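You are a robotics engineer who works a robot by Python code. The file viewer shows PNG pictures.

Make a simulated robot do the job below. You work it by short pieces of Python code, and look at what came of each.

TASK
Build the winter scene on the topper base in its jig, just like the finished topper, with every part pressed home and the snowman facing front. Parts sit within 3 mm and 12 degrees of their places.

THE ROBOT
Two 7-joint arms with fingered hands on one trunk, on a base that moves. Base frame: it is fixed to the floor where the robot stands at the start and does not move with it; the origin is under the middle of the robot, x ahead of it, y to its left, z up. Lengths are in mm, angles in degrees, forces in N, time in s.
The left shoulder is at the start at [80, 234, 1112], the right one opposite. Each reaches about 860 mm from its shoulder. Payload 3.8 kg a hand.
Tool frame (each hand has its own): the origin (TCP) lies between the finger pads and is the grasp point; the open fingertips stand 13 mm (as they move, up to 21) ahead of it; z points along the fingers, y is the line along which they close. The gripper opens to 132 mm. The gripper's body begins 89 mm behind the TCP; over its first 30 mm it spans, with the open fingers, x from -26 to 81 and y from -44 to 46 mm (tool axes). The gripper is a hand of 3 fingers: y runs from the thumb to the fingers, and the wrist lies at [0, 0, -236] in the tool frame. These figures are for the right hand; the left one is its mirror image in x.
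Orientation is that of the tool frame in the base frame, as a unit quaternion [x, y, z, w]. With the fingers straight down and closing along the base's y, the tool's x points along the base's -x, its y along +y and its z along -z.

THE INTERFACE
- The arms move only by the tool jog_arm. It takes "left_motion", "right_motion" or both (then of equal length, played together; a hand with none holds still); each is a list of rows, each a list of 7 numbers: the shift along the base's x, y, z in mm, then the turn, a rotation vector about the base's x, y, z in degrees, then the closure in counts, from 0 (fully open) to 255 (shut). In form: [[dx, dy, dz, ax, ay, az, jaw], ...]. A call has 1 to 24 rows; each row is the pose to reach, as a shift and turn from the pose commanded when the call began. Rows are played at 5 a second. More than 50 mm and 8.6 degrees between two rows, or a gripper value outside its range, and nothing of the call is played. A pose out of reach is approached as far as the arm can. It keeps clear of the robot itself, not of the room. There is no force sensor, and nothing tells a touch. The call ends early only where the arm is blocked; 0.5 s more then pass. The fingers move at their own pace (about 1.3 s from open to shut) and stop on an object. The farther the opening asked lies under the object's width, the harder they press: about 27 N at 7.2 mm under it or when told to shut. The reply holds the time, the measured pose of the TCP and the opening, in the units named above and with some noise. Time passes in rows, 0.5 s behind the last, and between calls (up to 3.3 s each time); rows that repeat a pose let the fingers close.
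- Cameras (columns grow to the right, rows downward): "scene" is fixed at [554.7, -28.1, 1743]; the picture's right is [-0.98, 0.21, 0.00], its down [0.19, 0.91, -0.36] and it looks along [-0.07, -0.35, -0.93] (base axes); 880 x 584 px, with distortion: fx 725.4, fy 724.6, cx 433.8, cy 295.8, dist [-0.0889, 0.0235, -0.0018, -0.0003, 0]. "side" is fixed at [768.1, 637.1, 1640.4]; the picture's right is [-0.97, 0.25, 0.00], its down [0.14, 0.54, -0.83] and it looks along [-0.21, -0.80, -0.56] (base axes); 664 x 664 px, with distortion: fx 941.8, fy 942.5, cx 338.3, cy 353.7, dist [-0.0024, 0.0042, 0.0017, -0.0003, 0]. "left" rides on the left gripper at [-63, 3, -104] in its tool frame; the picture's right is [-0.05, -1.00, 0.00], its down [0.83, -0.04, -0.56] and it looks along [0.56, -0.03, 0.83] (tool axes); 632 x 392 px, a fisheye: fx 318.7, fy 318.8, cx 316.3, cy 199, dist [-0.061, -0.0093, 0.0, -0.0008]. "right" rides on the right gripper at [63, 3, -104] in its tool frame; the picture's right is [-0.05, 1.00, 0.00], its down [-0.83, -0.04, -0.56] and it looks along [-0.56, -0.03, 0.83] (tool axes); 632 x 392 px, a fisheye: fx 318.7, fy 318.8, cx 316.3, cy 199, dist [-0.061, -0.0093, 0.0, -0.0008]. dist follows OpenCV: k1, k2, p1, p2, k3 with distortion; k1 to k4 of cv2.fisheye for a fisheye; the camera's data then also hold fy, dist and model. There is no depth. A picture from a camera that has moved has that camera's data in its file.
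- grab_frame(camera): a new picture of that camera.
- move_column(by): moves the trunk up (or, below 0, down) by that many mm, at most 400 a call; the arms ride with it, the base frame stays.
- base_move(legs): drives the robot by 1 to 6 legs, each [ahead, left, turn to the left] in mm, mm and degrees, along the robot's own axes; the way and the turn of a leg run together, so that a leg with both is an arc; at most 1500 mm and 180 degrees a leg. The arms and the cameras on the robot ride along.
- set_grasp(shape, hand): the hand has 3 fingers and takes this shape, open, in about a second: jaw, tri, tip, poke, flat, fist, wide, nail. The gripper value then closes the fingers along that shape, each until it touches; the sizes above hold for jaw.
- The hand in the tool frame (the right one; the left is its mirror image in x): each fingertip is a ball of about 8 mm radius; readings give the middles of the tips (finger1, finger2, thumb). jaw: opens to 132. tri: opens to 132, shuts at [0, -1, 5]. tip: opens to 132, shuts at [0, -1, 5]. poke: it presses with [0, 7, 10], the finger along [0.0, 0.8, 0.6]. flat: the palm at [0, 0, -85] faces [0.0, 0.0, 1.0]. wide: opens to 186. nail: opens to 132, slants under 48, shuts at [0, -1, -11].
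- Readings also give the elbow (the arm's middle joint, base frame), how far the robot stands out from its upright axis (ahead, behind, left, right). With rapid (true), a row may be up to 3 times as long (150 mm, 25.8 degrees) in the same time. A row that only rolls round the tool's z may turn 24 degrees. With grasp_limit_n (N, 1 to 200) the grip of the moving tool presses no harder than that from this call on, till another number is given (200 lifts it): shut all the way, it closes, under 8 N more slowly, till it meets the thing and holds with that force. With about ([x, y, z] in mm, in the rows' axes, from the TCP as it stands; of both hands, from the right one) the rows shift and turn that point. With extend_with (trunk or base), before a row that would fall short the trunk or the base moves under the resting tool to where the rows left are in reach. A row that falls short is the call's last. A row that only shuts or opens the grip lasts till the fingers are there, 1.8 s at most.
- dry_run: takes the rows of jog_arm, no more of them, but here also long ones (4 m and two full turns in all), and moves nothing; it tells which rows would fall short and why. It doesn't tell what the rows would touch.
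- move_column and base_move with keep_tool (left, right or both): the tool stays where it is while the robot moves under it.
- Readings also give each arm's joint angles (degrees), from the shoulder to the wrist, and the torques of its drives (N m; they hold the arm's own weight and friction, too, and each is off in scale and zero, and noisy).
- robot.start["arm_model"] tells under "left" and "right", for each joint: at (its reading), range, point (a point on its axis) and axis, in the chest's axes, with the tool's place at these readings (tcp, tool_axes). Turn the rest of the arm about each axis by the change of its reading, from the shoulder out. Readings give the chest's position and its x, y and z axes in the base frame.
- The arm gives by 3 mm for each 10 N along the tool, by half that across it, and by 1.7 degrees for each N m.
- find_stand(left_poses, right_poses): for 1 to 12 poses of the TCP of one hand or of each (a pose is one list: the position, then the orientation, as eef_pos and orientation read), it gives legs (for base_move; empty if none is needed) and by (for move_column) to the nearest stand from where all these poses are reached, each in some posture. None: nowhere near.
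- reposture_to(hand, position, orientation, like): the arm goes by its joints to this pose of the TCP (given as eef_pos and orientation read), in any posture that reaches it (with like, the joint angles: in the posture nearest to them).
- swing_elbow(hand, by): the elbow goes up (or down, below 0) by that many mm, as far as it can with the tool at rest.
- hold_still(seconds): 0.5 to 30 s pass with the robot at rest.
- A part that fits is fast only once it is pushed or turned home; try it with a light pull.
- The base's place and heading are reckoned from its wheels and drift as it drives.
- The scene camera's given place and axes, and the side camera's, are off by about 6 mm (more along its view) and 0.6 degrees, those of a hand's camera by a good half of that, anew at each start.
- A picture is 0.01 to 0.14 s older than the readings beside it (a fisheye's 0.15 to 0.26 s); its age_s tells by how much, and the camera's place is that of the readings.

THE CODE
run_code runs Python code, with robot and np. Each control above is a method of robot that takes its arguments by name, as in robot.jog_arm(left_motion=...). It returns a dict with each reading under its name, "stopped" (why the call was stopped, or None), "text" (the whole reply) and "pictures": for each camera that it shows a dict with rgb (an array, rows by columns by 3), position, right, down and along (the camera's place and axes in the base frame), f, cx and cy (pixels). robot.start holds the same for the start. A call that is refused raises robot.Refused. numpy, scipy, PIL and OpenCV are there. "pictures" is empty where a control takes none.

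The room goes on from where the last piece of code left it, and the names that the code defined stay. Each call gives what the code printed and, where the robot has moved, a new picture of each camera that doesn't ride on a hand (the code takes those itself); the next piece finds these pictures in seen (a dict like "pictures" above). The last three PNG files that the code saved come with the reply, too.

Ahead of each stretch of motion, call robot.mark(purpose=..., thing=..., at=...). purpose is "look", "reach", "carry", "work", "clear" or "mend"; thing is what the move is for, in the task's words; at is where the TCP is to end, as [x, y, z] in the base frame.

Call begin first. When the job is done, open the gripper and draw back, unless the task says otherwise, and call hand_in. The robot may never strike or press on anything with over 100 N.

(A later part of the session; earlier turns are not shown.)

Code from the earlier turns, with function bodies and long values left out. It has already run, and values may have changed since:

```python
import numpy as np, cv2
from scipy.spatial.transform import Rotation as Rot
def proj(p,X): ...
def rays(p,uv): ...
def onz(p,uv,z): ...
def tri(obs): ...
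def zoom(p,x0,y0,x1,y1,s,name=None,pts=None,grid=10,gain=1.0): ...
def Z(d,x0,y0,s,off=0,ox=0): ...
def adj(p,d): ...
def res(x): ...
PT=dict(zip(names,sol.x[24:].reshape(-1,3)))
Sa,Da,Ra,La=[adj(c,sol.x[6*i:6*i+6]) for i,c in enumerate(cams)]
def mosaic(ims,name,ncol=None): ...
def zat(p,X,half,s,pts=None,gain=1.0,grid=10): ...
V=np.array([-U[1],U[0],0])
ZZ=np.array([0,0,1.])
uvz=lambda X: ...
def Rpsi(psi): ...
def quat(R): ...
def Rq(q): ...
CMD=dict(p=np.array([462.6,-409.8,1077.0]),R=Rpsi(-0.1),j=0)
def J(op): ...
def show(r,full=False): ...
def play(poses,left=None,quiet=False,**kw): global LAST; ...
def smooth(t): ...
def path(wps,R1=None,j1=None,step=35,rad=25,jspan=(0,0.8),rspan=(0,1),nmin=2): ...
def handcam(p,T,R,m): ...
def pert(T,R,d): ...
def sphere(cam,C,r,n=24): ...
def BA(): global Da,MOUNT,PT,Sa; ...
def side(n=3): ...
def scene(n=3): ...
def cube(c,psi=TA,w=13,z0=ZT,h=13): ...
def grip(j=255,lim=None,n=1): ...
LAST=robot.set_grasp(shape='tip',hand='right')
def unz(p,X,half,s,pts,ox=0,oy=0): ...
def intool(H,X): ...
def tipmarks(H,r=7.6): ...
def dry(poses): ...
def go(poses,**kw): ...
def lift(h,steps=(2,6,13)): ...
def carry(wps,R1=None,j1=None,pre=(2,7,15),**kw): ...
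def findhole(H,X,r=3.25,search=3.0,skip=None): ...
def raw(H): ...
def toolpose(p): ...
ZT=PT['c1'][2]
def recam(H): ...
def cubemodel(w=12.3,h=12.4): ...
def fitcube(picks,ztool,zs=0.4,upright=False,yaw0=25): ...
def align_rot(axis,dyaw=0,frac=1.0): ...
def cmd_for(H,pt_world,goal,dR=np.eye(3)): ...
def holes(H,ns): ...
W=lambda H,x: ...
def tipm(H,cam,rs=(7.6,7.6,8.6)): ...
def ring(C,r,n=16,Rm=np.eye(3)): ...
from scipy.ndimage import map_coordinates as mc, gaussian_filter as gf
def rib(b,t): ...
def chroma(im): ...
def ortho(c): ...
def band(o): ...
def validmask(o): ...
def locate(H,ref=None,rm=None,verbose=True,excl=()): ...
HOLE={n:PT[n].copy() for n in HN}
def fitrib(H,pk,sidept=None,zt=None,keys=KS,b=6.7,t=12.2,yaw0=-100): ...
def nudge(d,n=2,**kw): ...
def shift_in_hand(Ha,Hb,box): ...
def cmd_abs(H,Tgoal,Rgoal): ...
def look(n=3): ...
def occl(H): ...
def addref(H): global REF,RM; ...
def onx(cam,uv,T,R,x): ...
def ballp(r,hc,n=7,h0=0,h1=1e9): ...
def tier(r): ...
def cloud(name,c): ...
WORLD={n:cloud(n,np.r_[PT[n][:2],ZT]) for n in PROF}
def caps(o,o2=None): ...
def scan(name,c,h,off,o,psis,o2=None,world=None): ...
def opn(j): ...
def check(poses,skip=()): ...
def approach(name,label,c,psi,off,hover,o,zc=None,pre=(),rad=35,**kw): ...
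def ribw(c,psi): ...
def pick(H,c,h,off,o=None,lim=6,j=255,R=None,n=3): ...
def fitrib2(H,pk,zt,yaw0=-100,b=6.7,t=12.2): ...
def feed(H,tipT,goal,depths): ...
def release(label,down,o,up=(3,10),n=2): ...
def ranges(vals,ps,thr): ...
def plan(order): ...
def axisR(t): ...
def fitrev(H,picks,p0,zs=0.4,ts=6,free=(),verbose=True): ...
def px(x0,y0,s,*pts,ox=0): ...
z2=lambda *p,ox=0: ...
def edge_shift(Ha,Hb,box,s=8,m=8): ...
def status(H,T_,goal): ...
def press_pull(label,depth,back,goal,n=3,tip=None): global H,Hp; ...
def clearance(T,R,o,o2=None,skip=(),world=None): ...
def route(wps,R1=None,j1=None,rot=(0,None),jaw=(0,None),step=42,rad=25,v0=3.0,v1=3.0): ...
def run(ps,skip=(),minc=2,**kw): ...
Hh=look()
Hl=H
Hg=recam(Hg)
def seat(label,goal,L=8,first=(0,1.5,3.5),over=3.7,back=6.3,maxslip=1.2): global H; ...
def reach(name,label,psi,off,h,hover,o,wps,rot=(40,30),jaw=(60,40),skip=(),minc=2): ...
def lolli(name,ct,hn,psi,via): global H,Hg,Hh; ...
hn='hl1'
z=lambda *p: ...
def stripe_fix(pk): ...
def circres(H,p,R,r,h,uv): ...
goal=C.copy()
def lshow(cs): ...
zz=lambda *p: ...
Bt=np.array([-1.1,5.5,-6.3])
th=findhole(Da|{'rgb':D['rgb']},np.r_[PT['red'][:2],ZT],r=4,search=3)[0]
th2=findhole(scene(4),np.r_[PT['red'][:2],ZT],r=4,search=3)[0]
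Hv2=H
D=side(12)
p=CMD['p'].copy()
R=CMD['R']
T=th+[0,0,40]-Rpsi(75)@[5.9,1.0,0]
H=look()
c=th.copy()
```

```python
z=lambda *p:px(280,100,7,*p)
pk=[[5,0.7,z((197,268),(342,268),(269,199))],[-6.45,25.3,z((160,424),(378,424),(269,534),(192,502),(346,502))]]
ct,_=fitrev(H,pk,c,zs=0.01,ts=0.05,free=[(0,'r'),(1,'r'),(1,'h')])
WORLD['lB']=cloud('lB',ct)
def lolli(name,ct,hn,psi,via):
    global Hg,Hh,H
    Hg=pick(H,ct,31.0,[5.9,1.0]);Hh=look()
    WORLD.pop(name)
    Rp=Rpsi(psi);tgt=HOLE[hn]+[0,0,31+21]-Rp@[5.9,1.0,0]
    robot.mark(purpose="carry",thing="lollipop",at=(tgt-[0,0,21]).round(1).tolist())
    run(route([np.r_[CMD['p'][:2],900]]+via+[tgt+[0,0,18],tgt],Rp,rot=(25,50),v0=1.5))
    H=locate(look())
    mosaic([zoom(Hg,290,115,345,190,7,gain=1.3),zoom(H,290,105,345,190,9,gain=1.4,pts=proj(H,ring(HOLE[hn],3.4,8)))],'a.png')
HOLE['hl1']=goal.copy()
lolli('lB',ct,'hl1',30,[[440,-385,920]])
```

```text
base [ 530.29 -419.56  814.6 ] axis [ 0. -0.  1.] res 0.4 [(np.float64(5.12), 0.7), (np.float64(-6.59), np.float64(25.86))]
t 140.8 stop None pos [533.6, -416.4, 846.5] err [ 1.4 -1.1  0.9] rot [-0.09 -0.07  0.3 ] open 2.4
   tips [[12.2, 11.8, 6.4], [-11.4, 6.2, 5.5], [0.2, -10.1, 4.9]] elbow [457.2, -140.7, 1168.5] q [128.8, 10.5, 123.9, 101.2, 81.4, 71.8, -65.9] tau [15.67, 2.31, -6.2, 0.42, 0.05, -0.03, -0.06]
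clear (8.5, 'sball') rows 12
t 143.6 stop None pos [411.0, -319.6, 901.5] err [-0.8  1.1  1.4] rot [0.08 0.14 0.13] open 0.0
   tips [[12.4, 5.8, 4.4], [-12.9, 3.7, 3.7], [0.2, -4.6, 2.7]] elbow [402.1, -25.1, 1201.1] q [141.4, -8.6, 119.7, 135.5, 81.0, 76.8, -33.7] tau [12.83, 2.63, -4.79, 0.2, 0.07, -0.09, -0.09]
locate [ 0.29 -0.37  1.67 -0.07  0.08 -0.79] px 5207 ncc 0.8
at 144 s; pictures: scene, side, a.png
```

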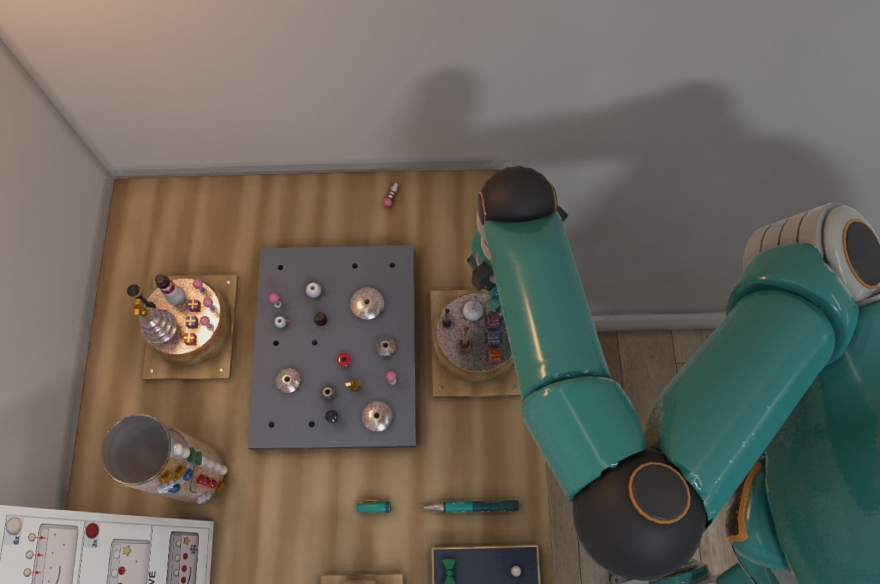

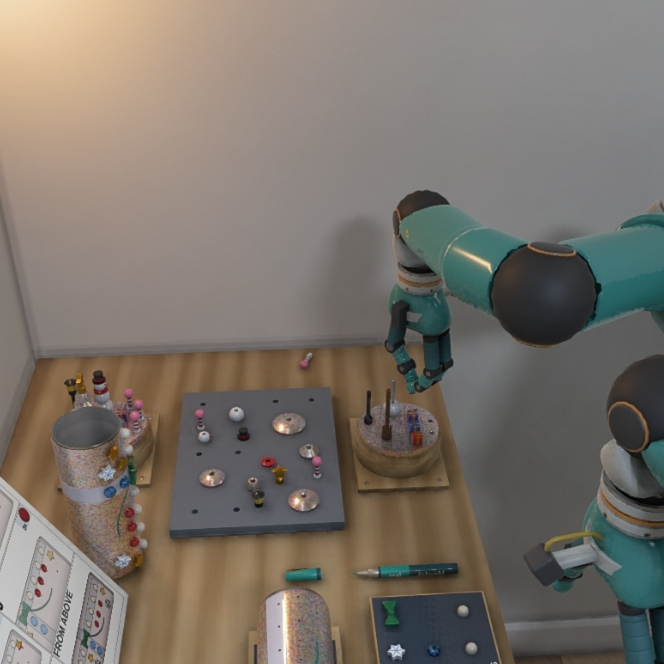

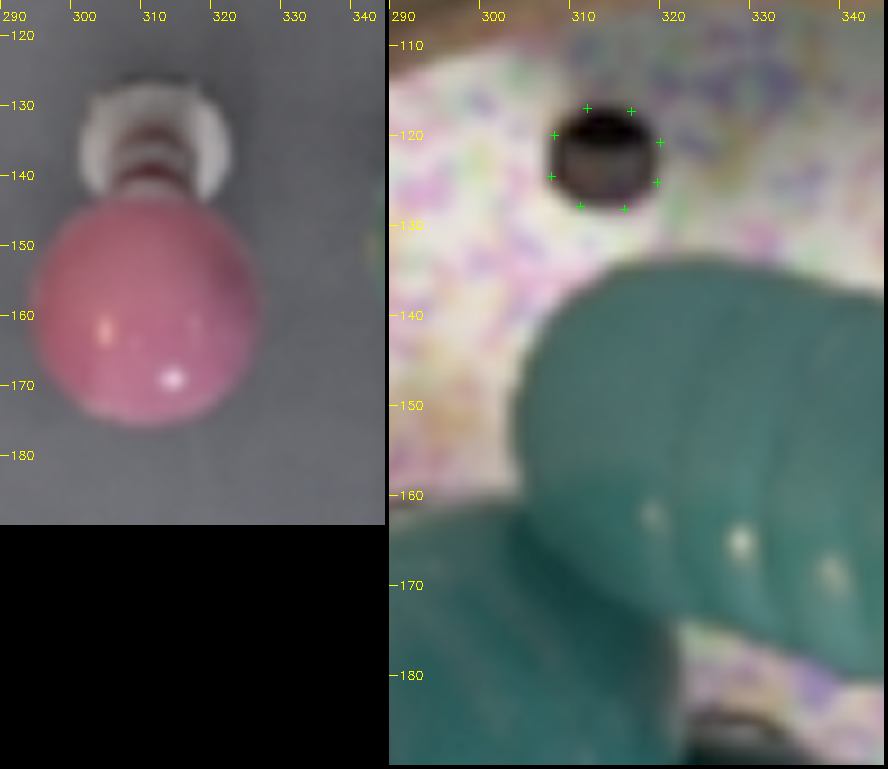

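```python
S=scene(10);D=side(10)
mosaic([zoom(S,372,165,412,215,14,gain=1.3),zoom(D,288,338,328,378,16,gain=1.3),zoom(Hh,290,125,345,190,7,gain=1.3)],'a.png')
print(onz(Sa,[(400,170.5),(500,168.5),(300,174)],803))
```

```text
[[ 490.33285494 -576.96443421  803.        ]
 [ 343.83487908 -549.53963977  803.        ]
 [ 637.44496891 -602.52836844  803.        ]]
at 144 s; pictures: a.png
```

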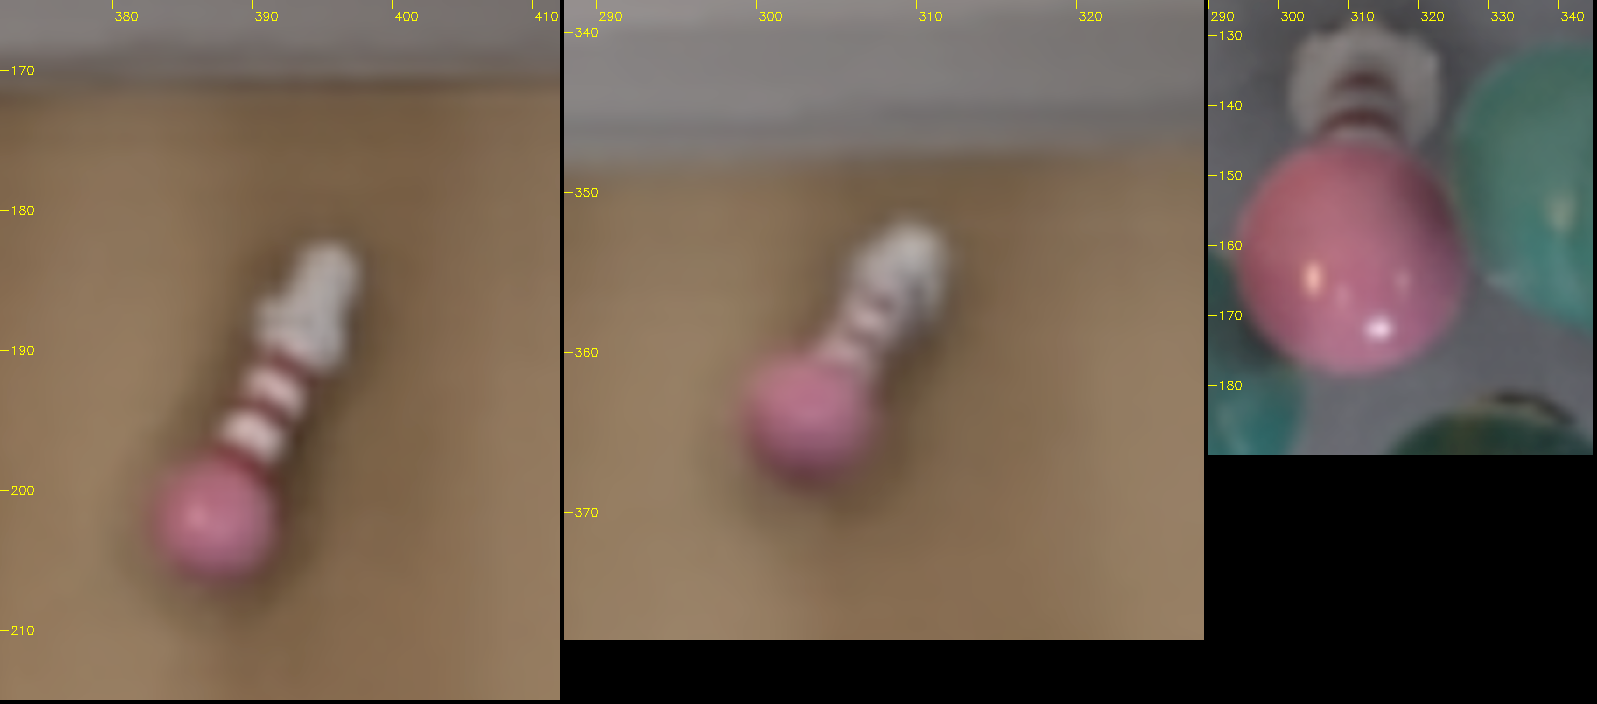

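```python
Bl,e=tri([(Sa,np.array([387.25,202.2])),(Da,np.array([303.3,364.0]))]);print(Bl,e)
ZTAB=Bl[2]-6.5;print('table',ZTAB,ZT-ZTAB)
Fl=onz(Sa,[393.5,188.7],ZTAB+5)[0];Pl=onz(Sa,[395.8,182.6],ZTAB+4.5)[0];print(Fl,Pl,np.linalg.norm(Fl-Bl),np.linalg.norm(Pl-Bl))
a=(Pl-Bl)/np.linalg.norm(Pl-Bl);print(a,np.degrees(np.arctan2(a[1],a[0])))
print('wall gap of peg tip',(Pl-np.array([490.3,-577,803]))@V)
# pinch thumb <-> finger2 : line in tool frame
al=np.radians(27);nT=np.array([-np.sin(al),np.cos(al),0]);mT=np.array([np.cos(al),np.sin(al),0]);zT=np.array([0,0,1.])
ballT=np.array([-5.9,1.0,4.8])
def pickR(a,tilt):
    t=np.radians(tilt);aT=np.cos(t)*mT+np.sin(t)*zT   # lollipop axis in tool frame
    A=np.array([aT,nT,np.cross(aT,nT)]).T
    for s in(1,-1):
        n=s*np.cross(ZZ,a);n/=np.linalg.norm(n);Bm=np.array([a,n,np.cross(a,n)]).T;R=Bm@A.T
        if R[2,2]<0: return R,aT
for tilt in(35,45):
    R,aT=pickR(a,tilt);T=Bl-R@ballT
    print(tilt,'z',R[:,2].round(2),'x',R[:,0].round(2),'T',T.round(1),'wrist',(T-236*R[:,2]).round(0))
    low=[(round(min((T+R@c[0])[2],(T+R@c[1])[2])-c[2]-ZTAB,1)) for c in caps(14)];print(low)
    print(dry([(T,R,200)]))
    for yaw in(0,-11,-40,30,60):
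        d=np.array([np.cos(np.radians(yaw)),np.sin(np.radians(yaw)),0])
        # upright: aT -> -Z ; hand points along d
        hT=zT-aT*(zT@aT);hT/=np.linalg.norm(hT)
        Rp=np.array([-ZZ,d,np.cross(-ZZ,d)]).T@np.array([aT,hT,np.cross(aT,hT)])
        Tp=np.r_[PT['purple'][:2],ZT+25.5]-Rp@ballT
        print('  place',yaw,np.degrees(np.linalg.norm(Rot.from_matrix(Rp@R.T).as_rotvec())).round(0),clearance(Tp,Rp,20),round(min(min((Tp+Rp@c[0])[2],(Tp+Rp@c[1])[2])-c[2] for c in caps(14))-ZT,1),dry([(Tp,Rp,200)])[:120])
```

```text
[ 518.52138556 -527.04936254  805.46628717] [array([0.1, 0. ]), array([-0.1, -0. ])]
table 798.9662871716641 15.63750751081659
[ 505.52311861 -548.07475905  803.96628717] [ 500.28636754 -557.74453513  803.46628717] 24.76433406801434 35.75904783504258
[-0.50994137 -0.85838898 -0.0559299 ] -120.71318921914646
wall gap of peg tip 20.78565632582944
35 z [-0.27 -0.45 -0.85] x [ 0.   -0.88  0.47] T [ 520.8 -530.2  812.1] wrist [ 584. -423. 1013.]
[np.float64(10.1), np.float64(25.0), np.float64(25.9), np.float64(54.8), np.float64(55.8), np.float64(-1.2), np.float64(13.7), np.float64(14.6), np.float64(43.5), np.float64(44.5), np.float64(-3.0), np.float64(8.4), np.float64(9.4), np.float64(25.5), np.float64(26.5), np.float64(75.9), np.float64(112.2)]
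every row is in reach
  place 0 102.0 (12.2, 'T1') -0.4 every row is in reach
  place -11 107.0 (5.6, 'T1') -0.4 every row is in reach
  place -40 124.0 (-4.5, 'T1') -0.4 every row is in reach
  place 30 91.0 (21.8, 'T1') -0.4 every row is in reach
  place 60 87.0 (27.5, 'T1') -0.4 every row is in reach
45 z [-0.34 -0.57 -0.75] x [ 0.05 -0.8   0.59] T [ 521.4 -529.2  812.2] wrist [ 602. -394.  988.]
[np.float64(13.2), np.float64(27.5), np.float64(28.4), np.float64(54.9), np.float64(55.9), np.float64(-1.1), np.float64(13.3), np.float64(14.2), np.float64(40.6), np.float64(41.6), np.float64(-3.4), np.float64(5.3), np.float64(6.3), np.float64(18.2), np.float64(19.2), np.float64(62.9), np.float64(103.2)]
every row is in reach
  place 0 102.0 (15.1, 'T1') 2.0 every row is in reach
  place -11 107.0 (8.8, 'T1') 2.0 every row is in reach
  place -40 124.0 (-0.4, 'T1') 2.0 every row is in reach
  place 30 91.0 (22.1, 'T1') 2.0 every row is in reach
  place 60 87.0 (27.8, 'T1') 2.0 every row is in reach
at 144 s; pictures: scene, side
```

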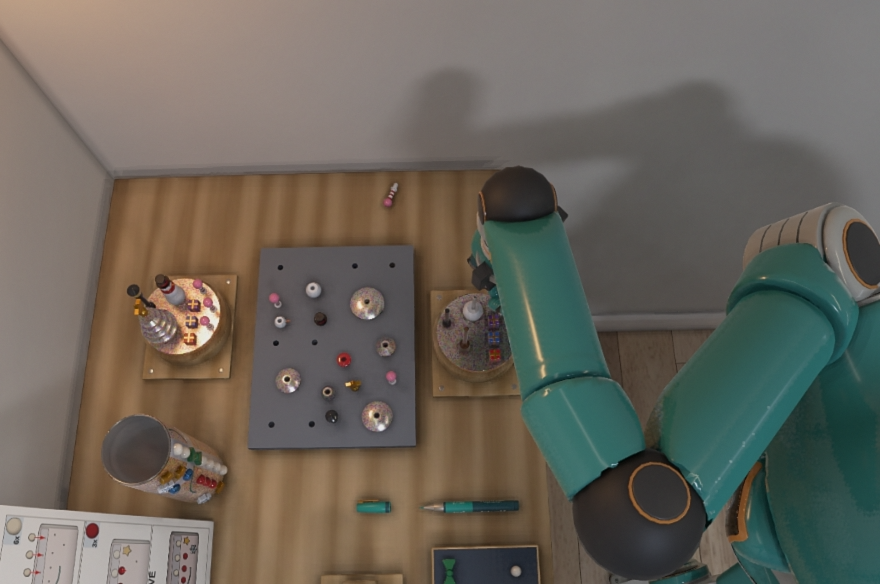

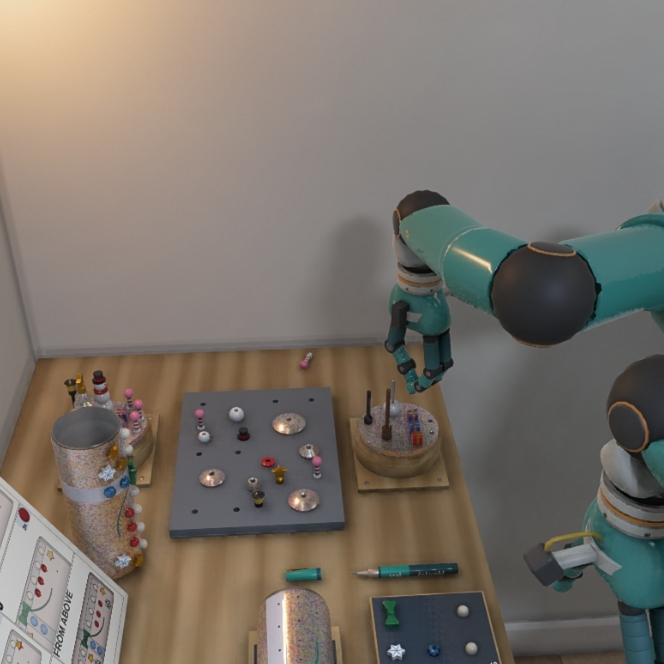

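```python
WORLD['fallen']=np.array([Bl+a*s for s in range(-6,37,4)])
H=reach('lA','lollipop',30,[5.7,1.0],31,12,24,[[12,-30,14],[70,-62,16]],rot=(0,30),jaw=(50,40))
c=np.r_[PT['lA'][:2],ZT]
def findball(H,C,r,col='pink',search=5):
    """centre of a pink ball in the picture by a circle fit to its colour edge"""
    uv=proj(H,C)[0];rp=np.linalg.norm(proj(H,sphere(H,C,r,8))-uv,axis=1).mean()
    a=H['rgb'].astype(np.float32);g=cv2.GaussianBlur((a[...,0]-a[...,1])/(a.mean(2)+15),(0,0),0.5)
    t=np.linspace(0,2*np.pi,60,endpoint=False);d=np.stack([np.cos(t),np.sin(t)],1)
    def sc(x): return -np.mean(np.clip(mc(g,(x[:2]+d*(x[2]-0.8)).T[::-1],order=1)-mc(g,(x[:2]+d*(x[2]+0.8)).T[::-1],order=1),0,0.25))
    b=min((np.r_[uv+[i,j],rp] for i in np.arange(-search*2.5,search*2.5,1) for j in np.arange(-search*2.5,search*2.5,1)),key=sc)
    from scipy.optimize import minimize
    x=minimize(sc,b,method='Nelder-Mead',options=dict(initial_simplex=np.vstack([b,b+np.eye(3)*0.5]))).x
    return x[:2],x[2]/rp
uv,k=findball(H,c+[0,0,25.5],6.47);B=onz(H,uv,ZT+25.5)[0];print(uv,k,B,c)
zoom(H,280,100,350,190,5,'a.png',gain=1.2,pts=proj(H,np.vstack([ring(B-[0,0,24.8],5,8),sphere(H,B,6.47,8)])));
```

```text
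clear (4.8, 'sball') rows 13
t 146.5 stop None pos [698.7, -395.4, 858.4] err [-1.3  0.5  0.8] rot [0.11 0.03 0.16] open 24.6
   tips [[11.8, 19.6, 6.2], [-11.6, 19.8, 4.9], [-0.8, -20.7, 4.2]] elbow [471.2, -204.1, 1127.7] q [118.0, 19.8, 118.1, 51.8, 79.2, 82.7, 14.7] tau [19.0, 4.36, -4.65, 0.14, 0.08, -0.05, -0.08]
[314.48453179 152.3641402 ] 0.9714633226091723 [ 693.66655066 -397.45343968  840.10379468] [ 694.58085542 -397.8408013   814.60379468]
at 146 s; pictures: scene, side, a.png
```

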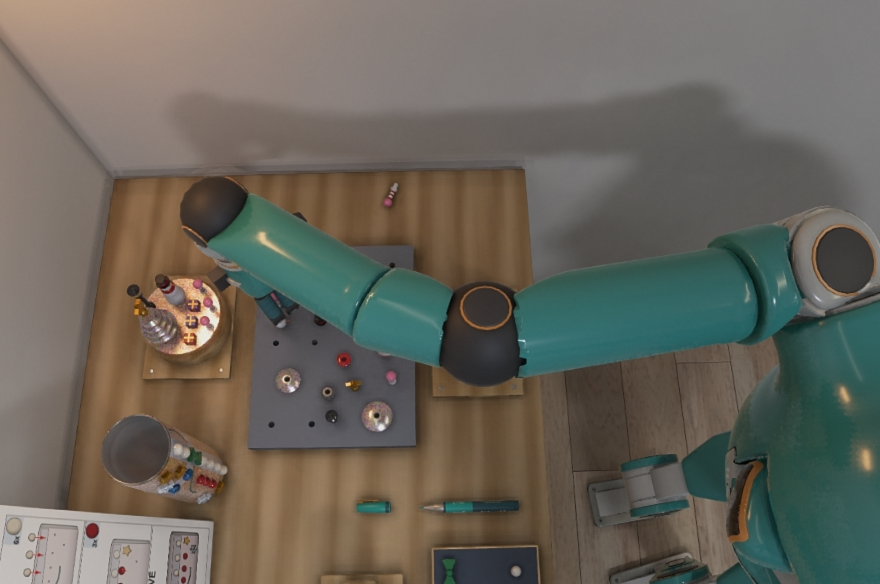

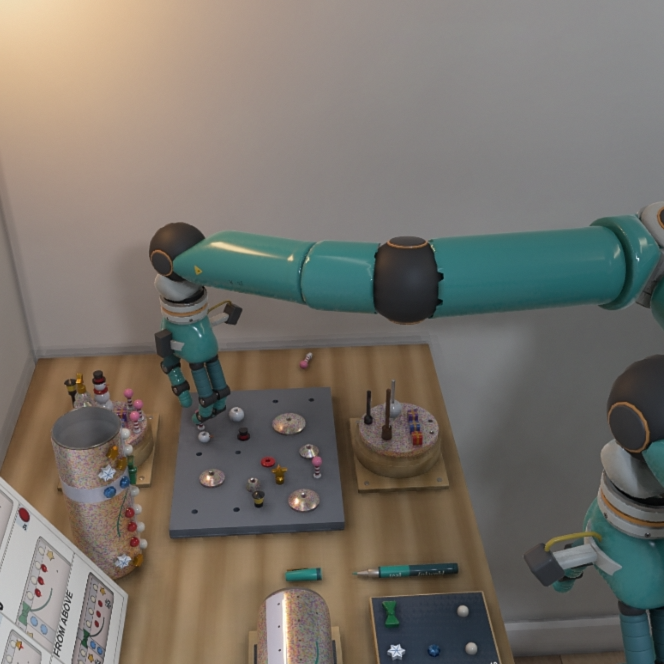

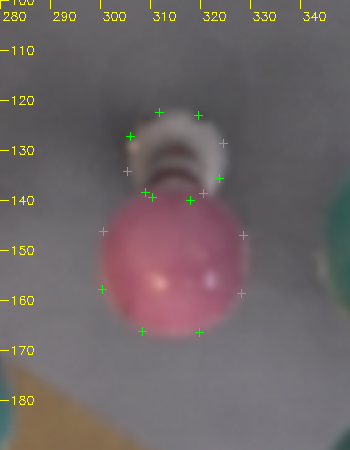

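```python
def descend(H,c,h,off,R=None,o=None,n=3):
    R=CMD['R'] if R is None else R
    Tg=np.r_[c[:2],0]-R@np.r_[off,0];pc=H['cmd']['p']+(Tg-H['T']);pc[2]=ZT+h
    play(path([pc+[0,0,min(5,(CMD['p'][2]-pc[2])/2)],pc],R,None if o is None else J(o),step=7,rad=4,nmin=n),quiet=True);return look()
def centre_ball(H,B,target=(313.4,167.3),tol=1.8):
    for i in range(3):
        uv,k=findball(H,B,6.47);d=onz(H,uv,B[2])[0]-onz(H,np.array(target),B[2])[0];print('ball px',uv.round(1),'size',round(k,3),'off',d.round(2),'h',round(H['T'][2]-ZT,1))
        if np.abs(uv-target).max()<=tol: break
        L=np.linalg.norm(d);play([(CMD['p']+d*max(0.55,(L-0.4)/L),CMD['R'],CMD['j'])],quiet=True);H=look()
    return H
def lolli_pick(name,B,H):
    global Hg,Hh,Hl
    Hg=centre_ball(descend(H,B,31.2,[5.7,1.0]),B)
    grip(255,6);Hh=look();WORLD.pop(name)
    robot.mark(purpose="carry",thing="lollipop",at=(HOLE[hn]+[0,0,31]).round(1).tolist())
    play([(CMD['p']+[0,0,s],CMD['R'],255) for s in(1.5,4,8,13)]);Hl=look()
    uv,k=findball(Hl,W(Hl,np.array([5.7,1.5,5.5])),6.47);print('held',uv.round(1))
    mosaic([zoom(c_,290,115,345,190,6,gain=1.3) for c_ in(Hg,Hh,Hl)],'a.png')
hn='hl1'
lolli_pick('lA',B,H)
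```

```text
ball px [315.1 164.4] size 0.962 off [-1.46  0.01  0.  ] h 31.6
ball px [314.9 166.7] size 0.977 off [-0.5  0.4  0. ] h 31.3
t 149.1 stop None pos [698.8, -394.7, 845.9] err [-0.3  1.3  0.1] rot [ 0.14 -0.08  0.27] open 5.7
   tips [[12.3, 12.4, 4.8], [-12.5, 5.9, 4.7], [0.4, -12.3, 4.3]] elbow [471.2, -205.9, 1122.9] q [117.1, 19.4, 118.5, 52.2, 79.9, 81.7, 14.4] tau [19.1, 4.22, -5.16, 0.19, 0.09, -0.09, -0.06]
t 150.4 stop None pos [698.9, -396.1, 859.5] err [-0.2 -0.1  0.7] rot [ 0.03 -0.11  0.27] open 4.3
   tips [[11.3, 11.8, 4.3], [-12.3, 1.7, 2.9], [-1.1, -10.1, 3.1]] elbow [472.0, -204.4, 1129.9] q [118.3, 19.5, 117.9, 52.5, 79.3, 82.8, 14.3] tau [19.56, 4.23, -5.31, 0.33, 0.01, 0.02, -0.15]
held [318.2 170.8]
at 150 s; pictures: scene, side, a.png
```

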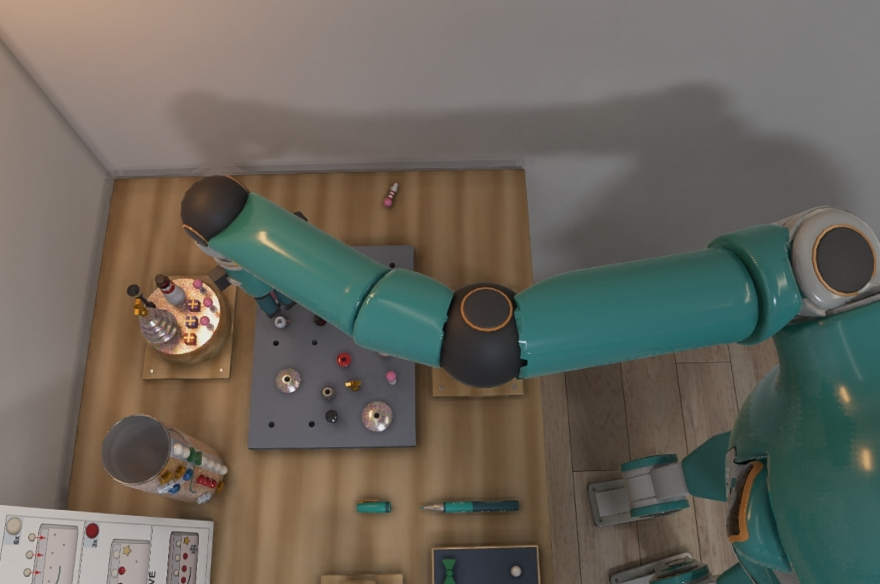

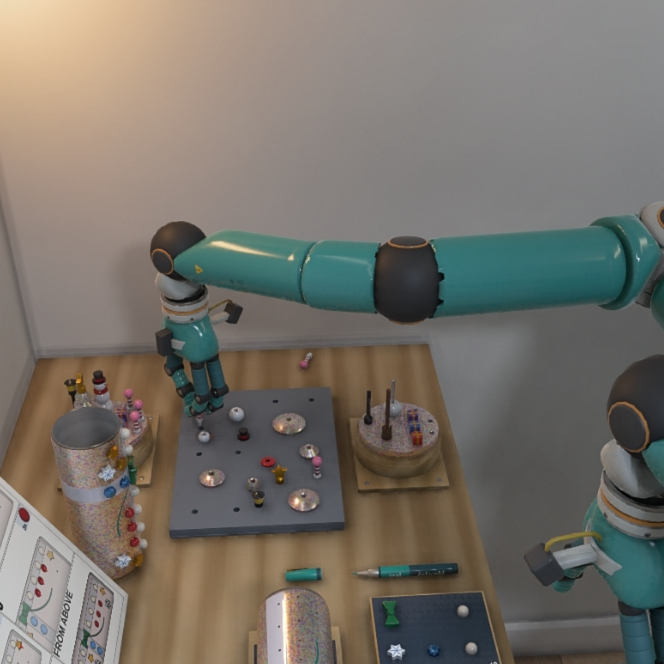

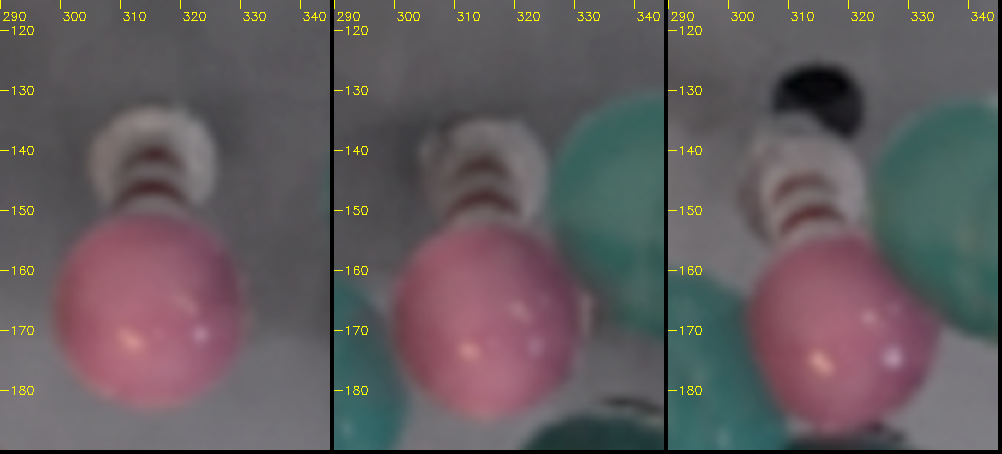

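```python
H=look();print(edge_shift(Hl,H,(303,140,334,188)))
def lolli_carry(hn,psi,via):
    global H
    Rp=Rpsi(psi);tgt=HOLE[hn]+[0,0,31+22]-Rp@[5.9,0,0]
    run(route([np.r_[CMD['p'][:2],895]]+via+[tgt+[0,0,18],tgt],Rp,rot=(15,50),v0=4))
    H=locate(look());print(edge_shift(Hl,H,(303,140,334,188)))
    zoom(H,290,105,345,195,10,'a.png',gain=1.4,pts=proj(H,ring(HOLE[hn],3.4,8)))
lolli_carry('hl1',30,[[500,-390,920],[435,-378,922]])
```

```text
(0.0, 0.0, 0.96)
clear (9.8, 'sball') rows 14
t 153.6 stop None pos [410.0, -319.7, 902.4] err [-1.3  0.1  1.3] rot [ 0.06 -0.22  0.27] open 4.2
   tips [[11.3, 11.8, 4.3], [-12.3, 1.7, 2.9], [-1.1, -10.1, 3.1]] elbow [401.1, -25.5, 1199.9] q [140.6, -8.9, 119.9, 135.6, 81.9, 76.9, -34.0] tau [12.39, 2.84, -5.18, -0.07, 0.11, -0.14, -0.11]
locate [ 0.6   0.23 -0.59 -0.07  0.11 -0.75] px 4879 ncc 0.79
(-0.875, 0.25, 0.65)
at 154 s; pictures: scene, side, a.png
```

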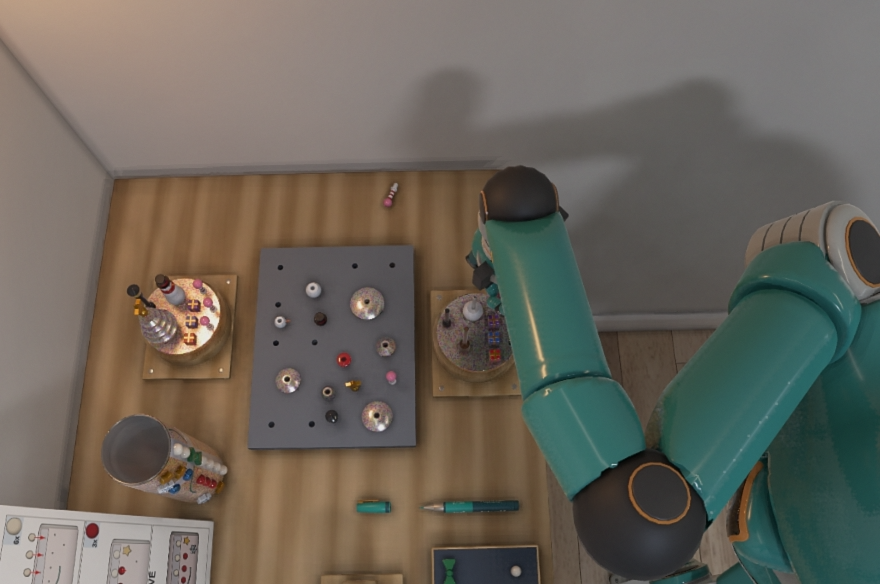

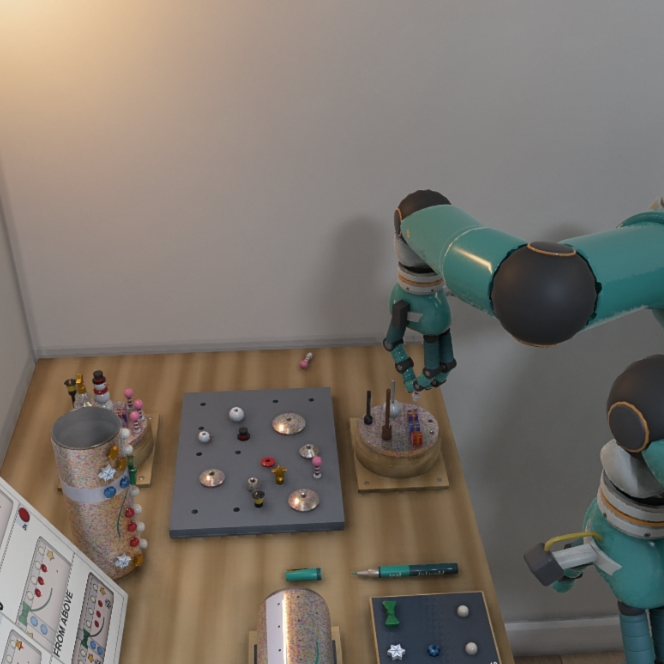

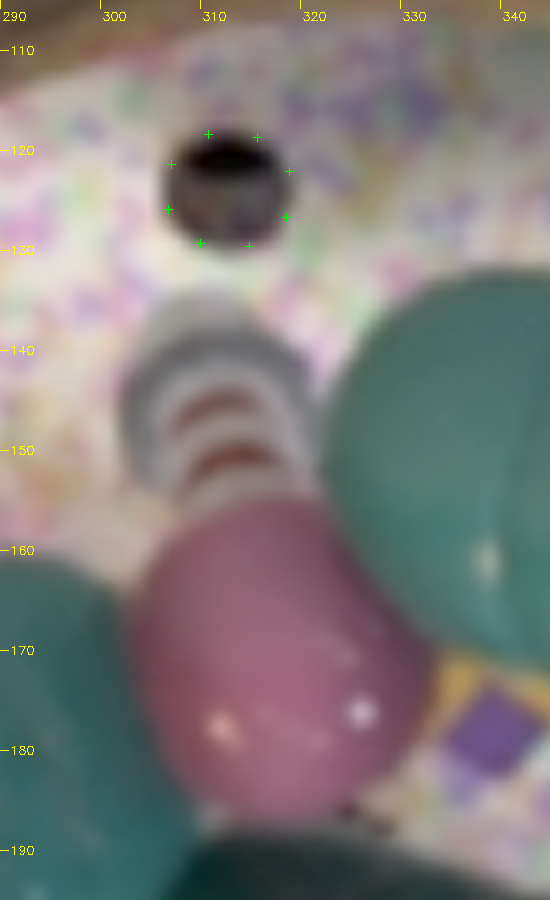

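```python
z=lambda *p:px(290,105,10,*p)
goal,_=fitrev(H,[[3.4,0,z((162,190),(293,190),(227,129),(227,251))]],HOLE[hn],zs=0.01,ts=0.05,free=[(0,'r')]);print(goal-HOLE[hn])
pk=[[-6.47,25.3,z((128,645),(438,690),(285,495),(285,825),(170,540),(400,770))],[5,0.7,z((118,420),(218,333),(145,362),(300,362))],[2.6,4.55,z((224,403))],[2.6,10.55,z((234,455))],[2.95,-9.3,z((205,290),(160,308),(248,305))]]
for dz in(31.3,30,29): pb,Rb=fitrev(H,pk,np.r_[HOLE[hn][:2],H['T'][2]-dz],zs=0.05);print('   peg',(pb-9.8*Rb[:,2]-goal).round(2),'side',proj(Da,[pb-9.8*Rb[:,2],pb]).round(2).tolist())
D=side(16)
print([(n,(findhole(D,HOLE[n],r=3.4,search=2)[1]-proj(Da,HOLE[n])[0]).round(2)) for n in('hl2','hl3')])
zoom(D,400,378,436,436,14,'a.png',gain=1.5,pts=proj(Da,[HOLE['hl2'],HOLE['hl3'],goal]));
```

```text
base [ 406.25 -322.84  848.07] axis [-0. -0.  1.] res 0.1 [(np.float64(3.48), 0)]
[ 2.46082095e-02 -3.76117360e-02  7.78799176e-08]
base [ 409.29 -321.19  870.22] axis [-0.073  0.088  0.993] res 2.5 
   peg [ 3.76  0.79 12.42] side [[413.09, 402.94], [414.12, 397.55]]
base [ 408.8  -321.4   871.52] axis [-0.078  0.084  0.993] res 2.7 
   peg [ 3.3   0.62 13.71] side [[413.41, 402.07], [414.46, 396.64]]
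base [ 408.41 -321.56  872.51] axis [-0.081  0.081  0.993] res 3.2 
   peg [ 2.96  0.49 14.71] side [[413.66, 401.39], [414.73, 395.95]]
[('hl2', array([ 0.51, -0.04])), ('hl3', array([0.63, 0.6 ]))]
at 154 s; pictures: a.png
```

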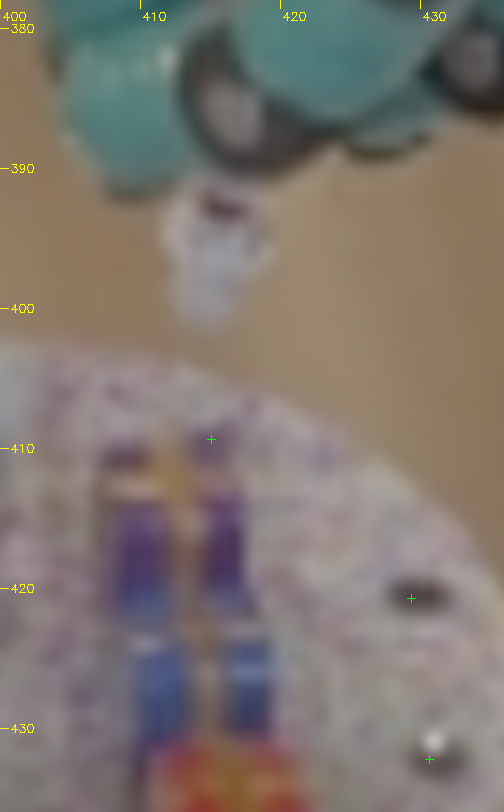

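```python
pb,Rb=fitrev(H,pk,np.r_[HOLE[hn][:2],H['T'][2]-28.2],zs=0.05)
peg=pb-9.8*Rb[:,2];pegT=intool(H,peg)[0];botT=intool(H,pb)[0];Hhov=H;print(peg-goal)
BOX=[(303,138,322,156),(300,152,334,188)]
def tip_err(H,goal,height=None):
    P=W(H,pegT)
    if height is not None: P=onz(H,proj(H,P),goal[2]+height)[0]
    return P-goal
pc,Rn=cmd_for(H,peg,goal+[0,0,3.2],align_rot(Rb[:,2]))
ps=path([pc],Rn,step=6,nmin=4);print(check(ps));go(ps)
H=locate(look());status(H,pegT,goal);print(tip_err(H,goal,3.2))
D=side(12)
mosaic([zoom(H,290,115,345,175,10,gain=1.5,pts=proj(H,np.vstack([ring(goal,3.4,8),W(H,pegT)]))),zoom(D,400,385,430,425,14,gain=1.5,pts=proj(Da,[W(H,botT),W(H,pegT)])+[.55,.1])],'a.png')
```

```text
base [ 408.11 -321.69  873.31] axis [-0.084  0.078  0.993] res 3.6 
[ 2.67715628  0.38309837 15.5054437 ]
(14.0, 'sball')
t 154.8 stop None pos [411.4, -322.7, 889.1] err [-0.5  0.5  0.5] rot [-0.   -0.21  0.29] open 4.2
   tips [[11.3, 11.8, 4.3], [-12.3, 1.7, 2.9], [-1.1, -10.1, 3.1]] elbow [417.7, -52.0, 1194.0] q [137.6, -4.5, 121.0, 130.1, 78.5, 79.5, -32.5] tau [13.21, 2.15, -4.92, 0.74, 0.02, -0.06, -0.12]
locate [ 0.49 -0.82 -0.52 -0.04  0.04 -0.71] px 4780 ncc 0.78
tip-goal [ 0.76 -0.72  2.65] [(0.0, 0.0, 0.69), (0.125, 0.0, 0.79)]
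[ 0.58924519 -0.84946286  3.2       ]
at 155 s; pictures: scene, side, a.png
```

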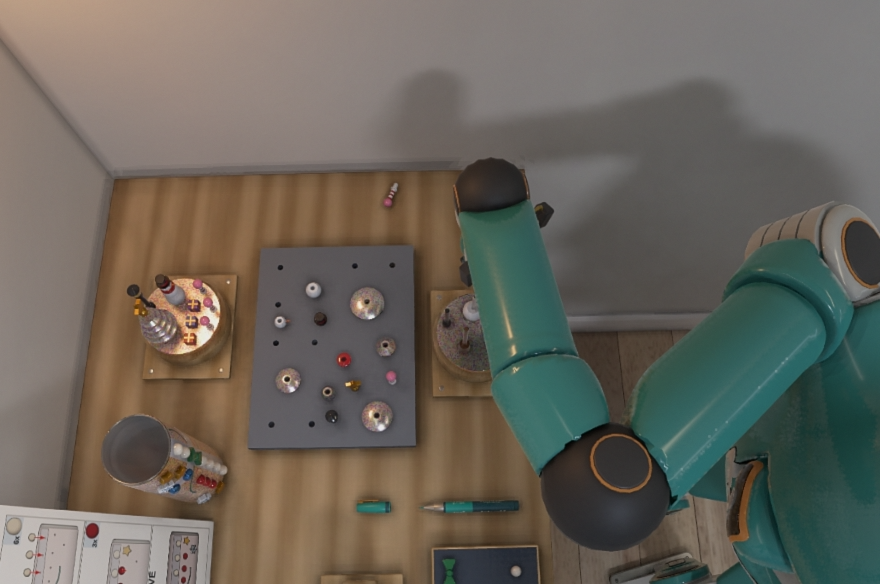

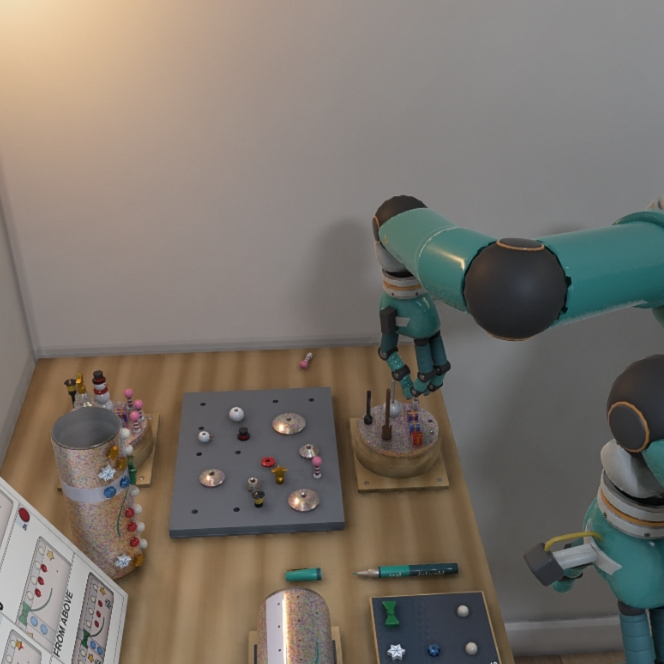

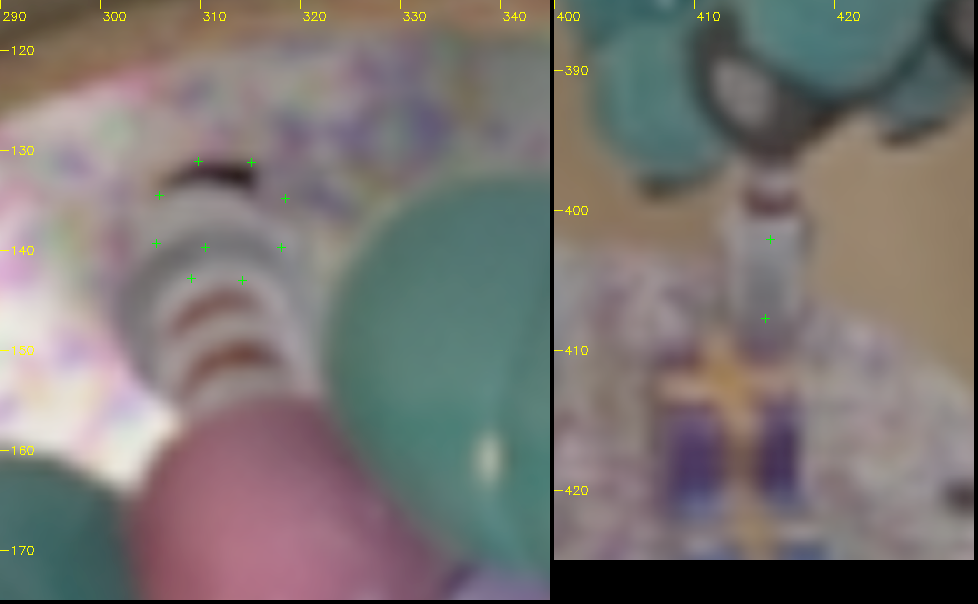

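```python
def tau(): t=LAST['right_joint torques'];return np.array([t[0],t[2]])
def enter(goal,height,depth=2.0,tol=0.42,gain=0.6):
    """centre the tip over goal, then feed it depth mm in; height: present height of the tip"""
    global H
    for i in range(3):
        e=tip_err(H,goal,height)[:2]
        if np.linalg.norm(e)<tol: break
        dz=max(0,min(1.2,height-1.4));height-=dz
        play([(CMD['p']+[-gain*e[0],-gain*e[1],-dz],CMD['R'],CMD['j'])],quiet=True);H=locate(look(),verbose=False)
        print('  err',tip_err(H,goal,height).round(2),'located h',tip_err(H,goal)[2].round(1))
    t0=tau();nudge([0,0,-(height+depth)],3,quiet=True);H=locate(look(),verbose=False)
    sl=[edge_shift(Hhov,H,b) for b in BOX];dt=tau()-t0;print('in',tip_err(H,goal).round(2),'slip',sl,'dtau',dt.round(2),'z err',round(LAST['right_eef_pos'][2]-CMD['p'][2],1))
    return max(abs(v) for v in sl[0][:2])<0.7 and dt[1]-dt[0]<1.6
ok=enter(goal,3.0);print(ok)
```

```text
err [ 0.94 -0.22  1.8 ] located h 1.2
  err [0.61 0.4  1.4 ] located h 1.3
  err [-0.48  0.6   1.4 ] located h 1.2
in [-0.89  0.16 -1.34] slip [(0.125, 0.75, 0.6), (-0.125, 0.875, 0.75)] dtau [-1.96  1.48] z err 1.6
False
at 157 s; pictures: scene, side
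```

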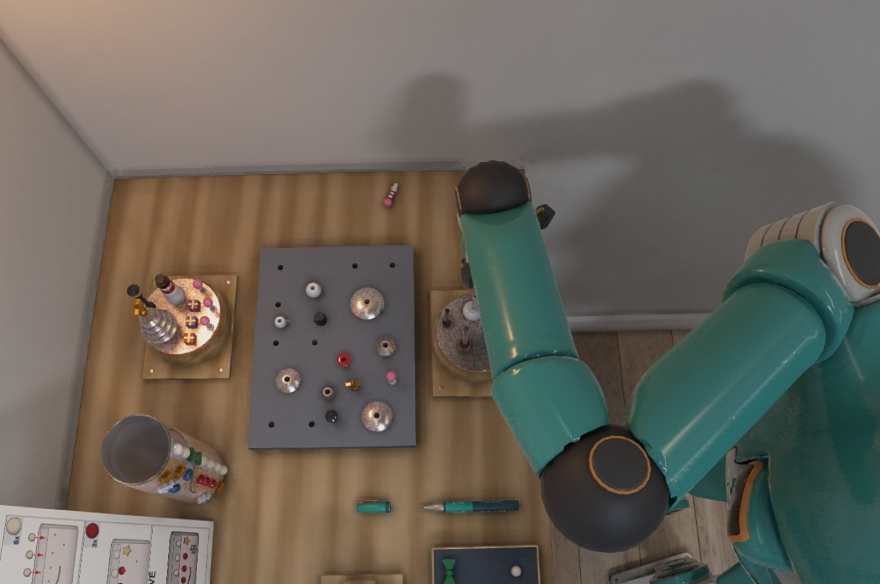

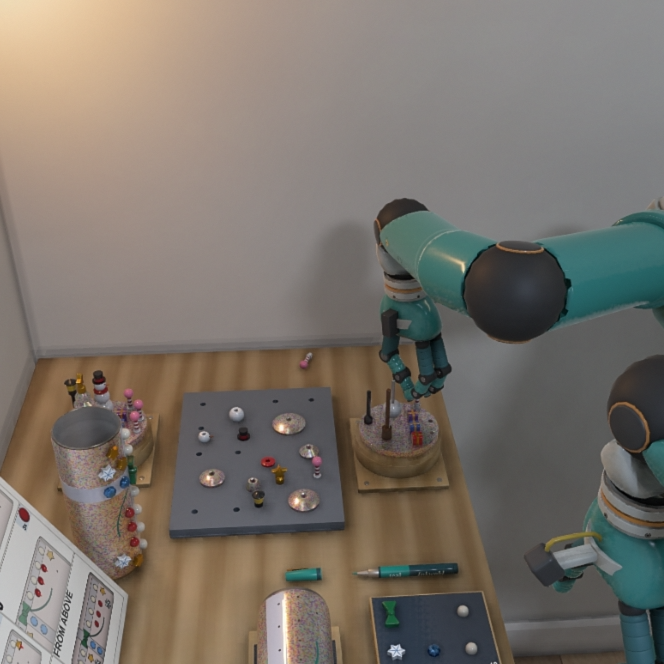

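```python
import inspect
H0=H
robot.mark(purpose="mend",thing="lollipop",at=(CMD['p']+[0.4,-0.1,-8]).round(1).tolist())
p=CMD['p'].copy()
play([(p+[0.1,0,1.7],CMD['R'],255),(p+[0.45,-0.1,3.2],CMD['R'],255)])
H=locate(look());print(tip_err(H,goal).round(2),[edge_shift(Hhov,H,b) for b in BOX])
mosaic([zoom(c_,290,115,345,195,8,gain=1.5,pts=proj(c_,np.vstack([ring(goal,3.4,8),W(c_,pegT)[None]]))) for c_ in (Hhov,H0,H)],'a.png')
```

```text
t 158.0 stop None pos [409.8, -322.8, 886.7] err [-1.2  0.1 -0.1] rot [ 0.03 -0.32  0.29] open 4.5
   tips [[12.0, 11.0, 4.3], [-12.3, 1.7, 2.9], [-1.1, -10.1, 3.1]] elbow [418.2, -52.5, 1194.8] q [137.4, -4.6, 121.2, 130.5, 78.9, 79.4, -32.8] tau [13.63, 3.25, -5.57, 0.34, -0.09, 0.04, -0.03]
locate [-0.05 -0.49 -1.25 -0.06  0.09 -0.7 ] px 5417 ncc 0.8
[-0.76  0.06 -0.38] [(0.125, -0.375, 0.51), (-1.0, 0.125, 0.74)]
at 158 s; pictures: scene, side, a.png
```

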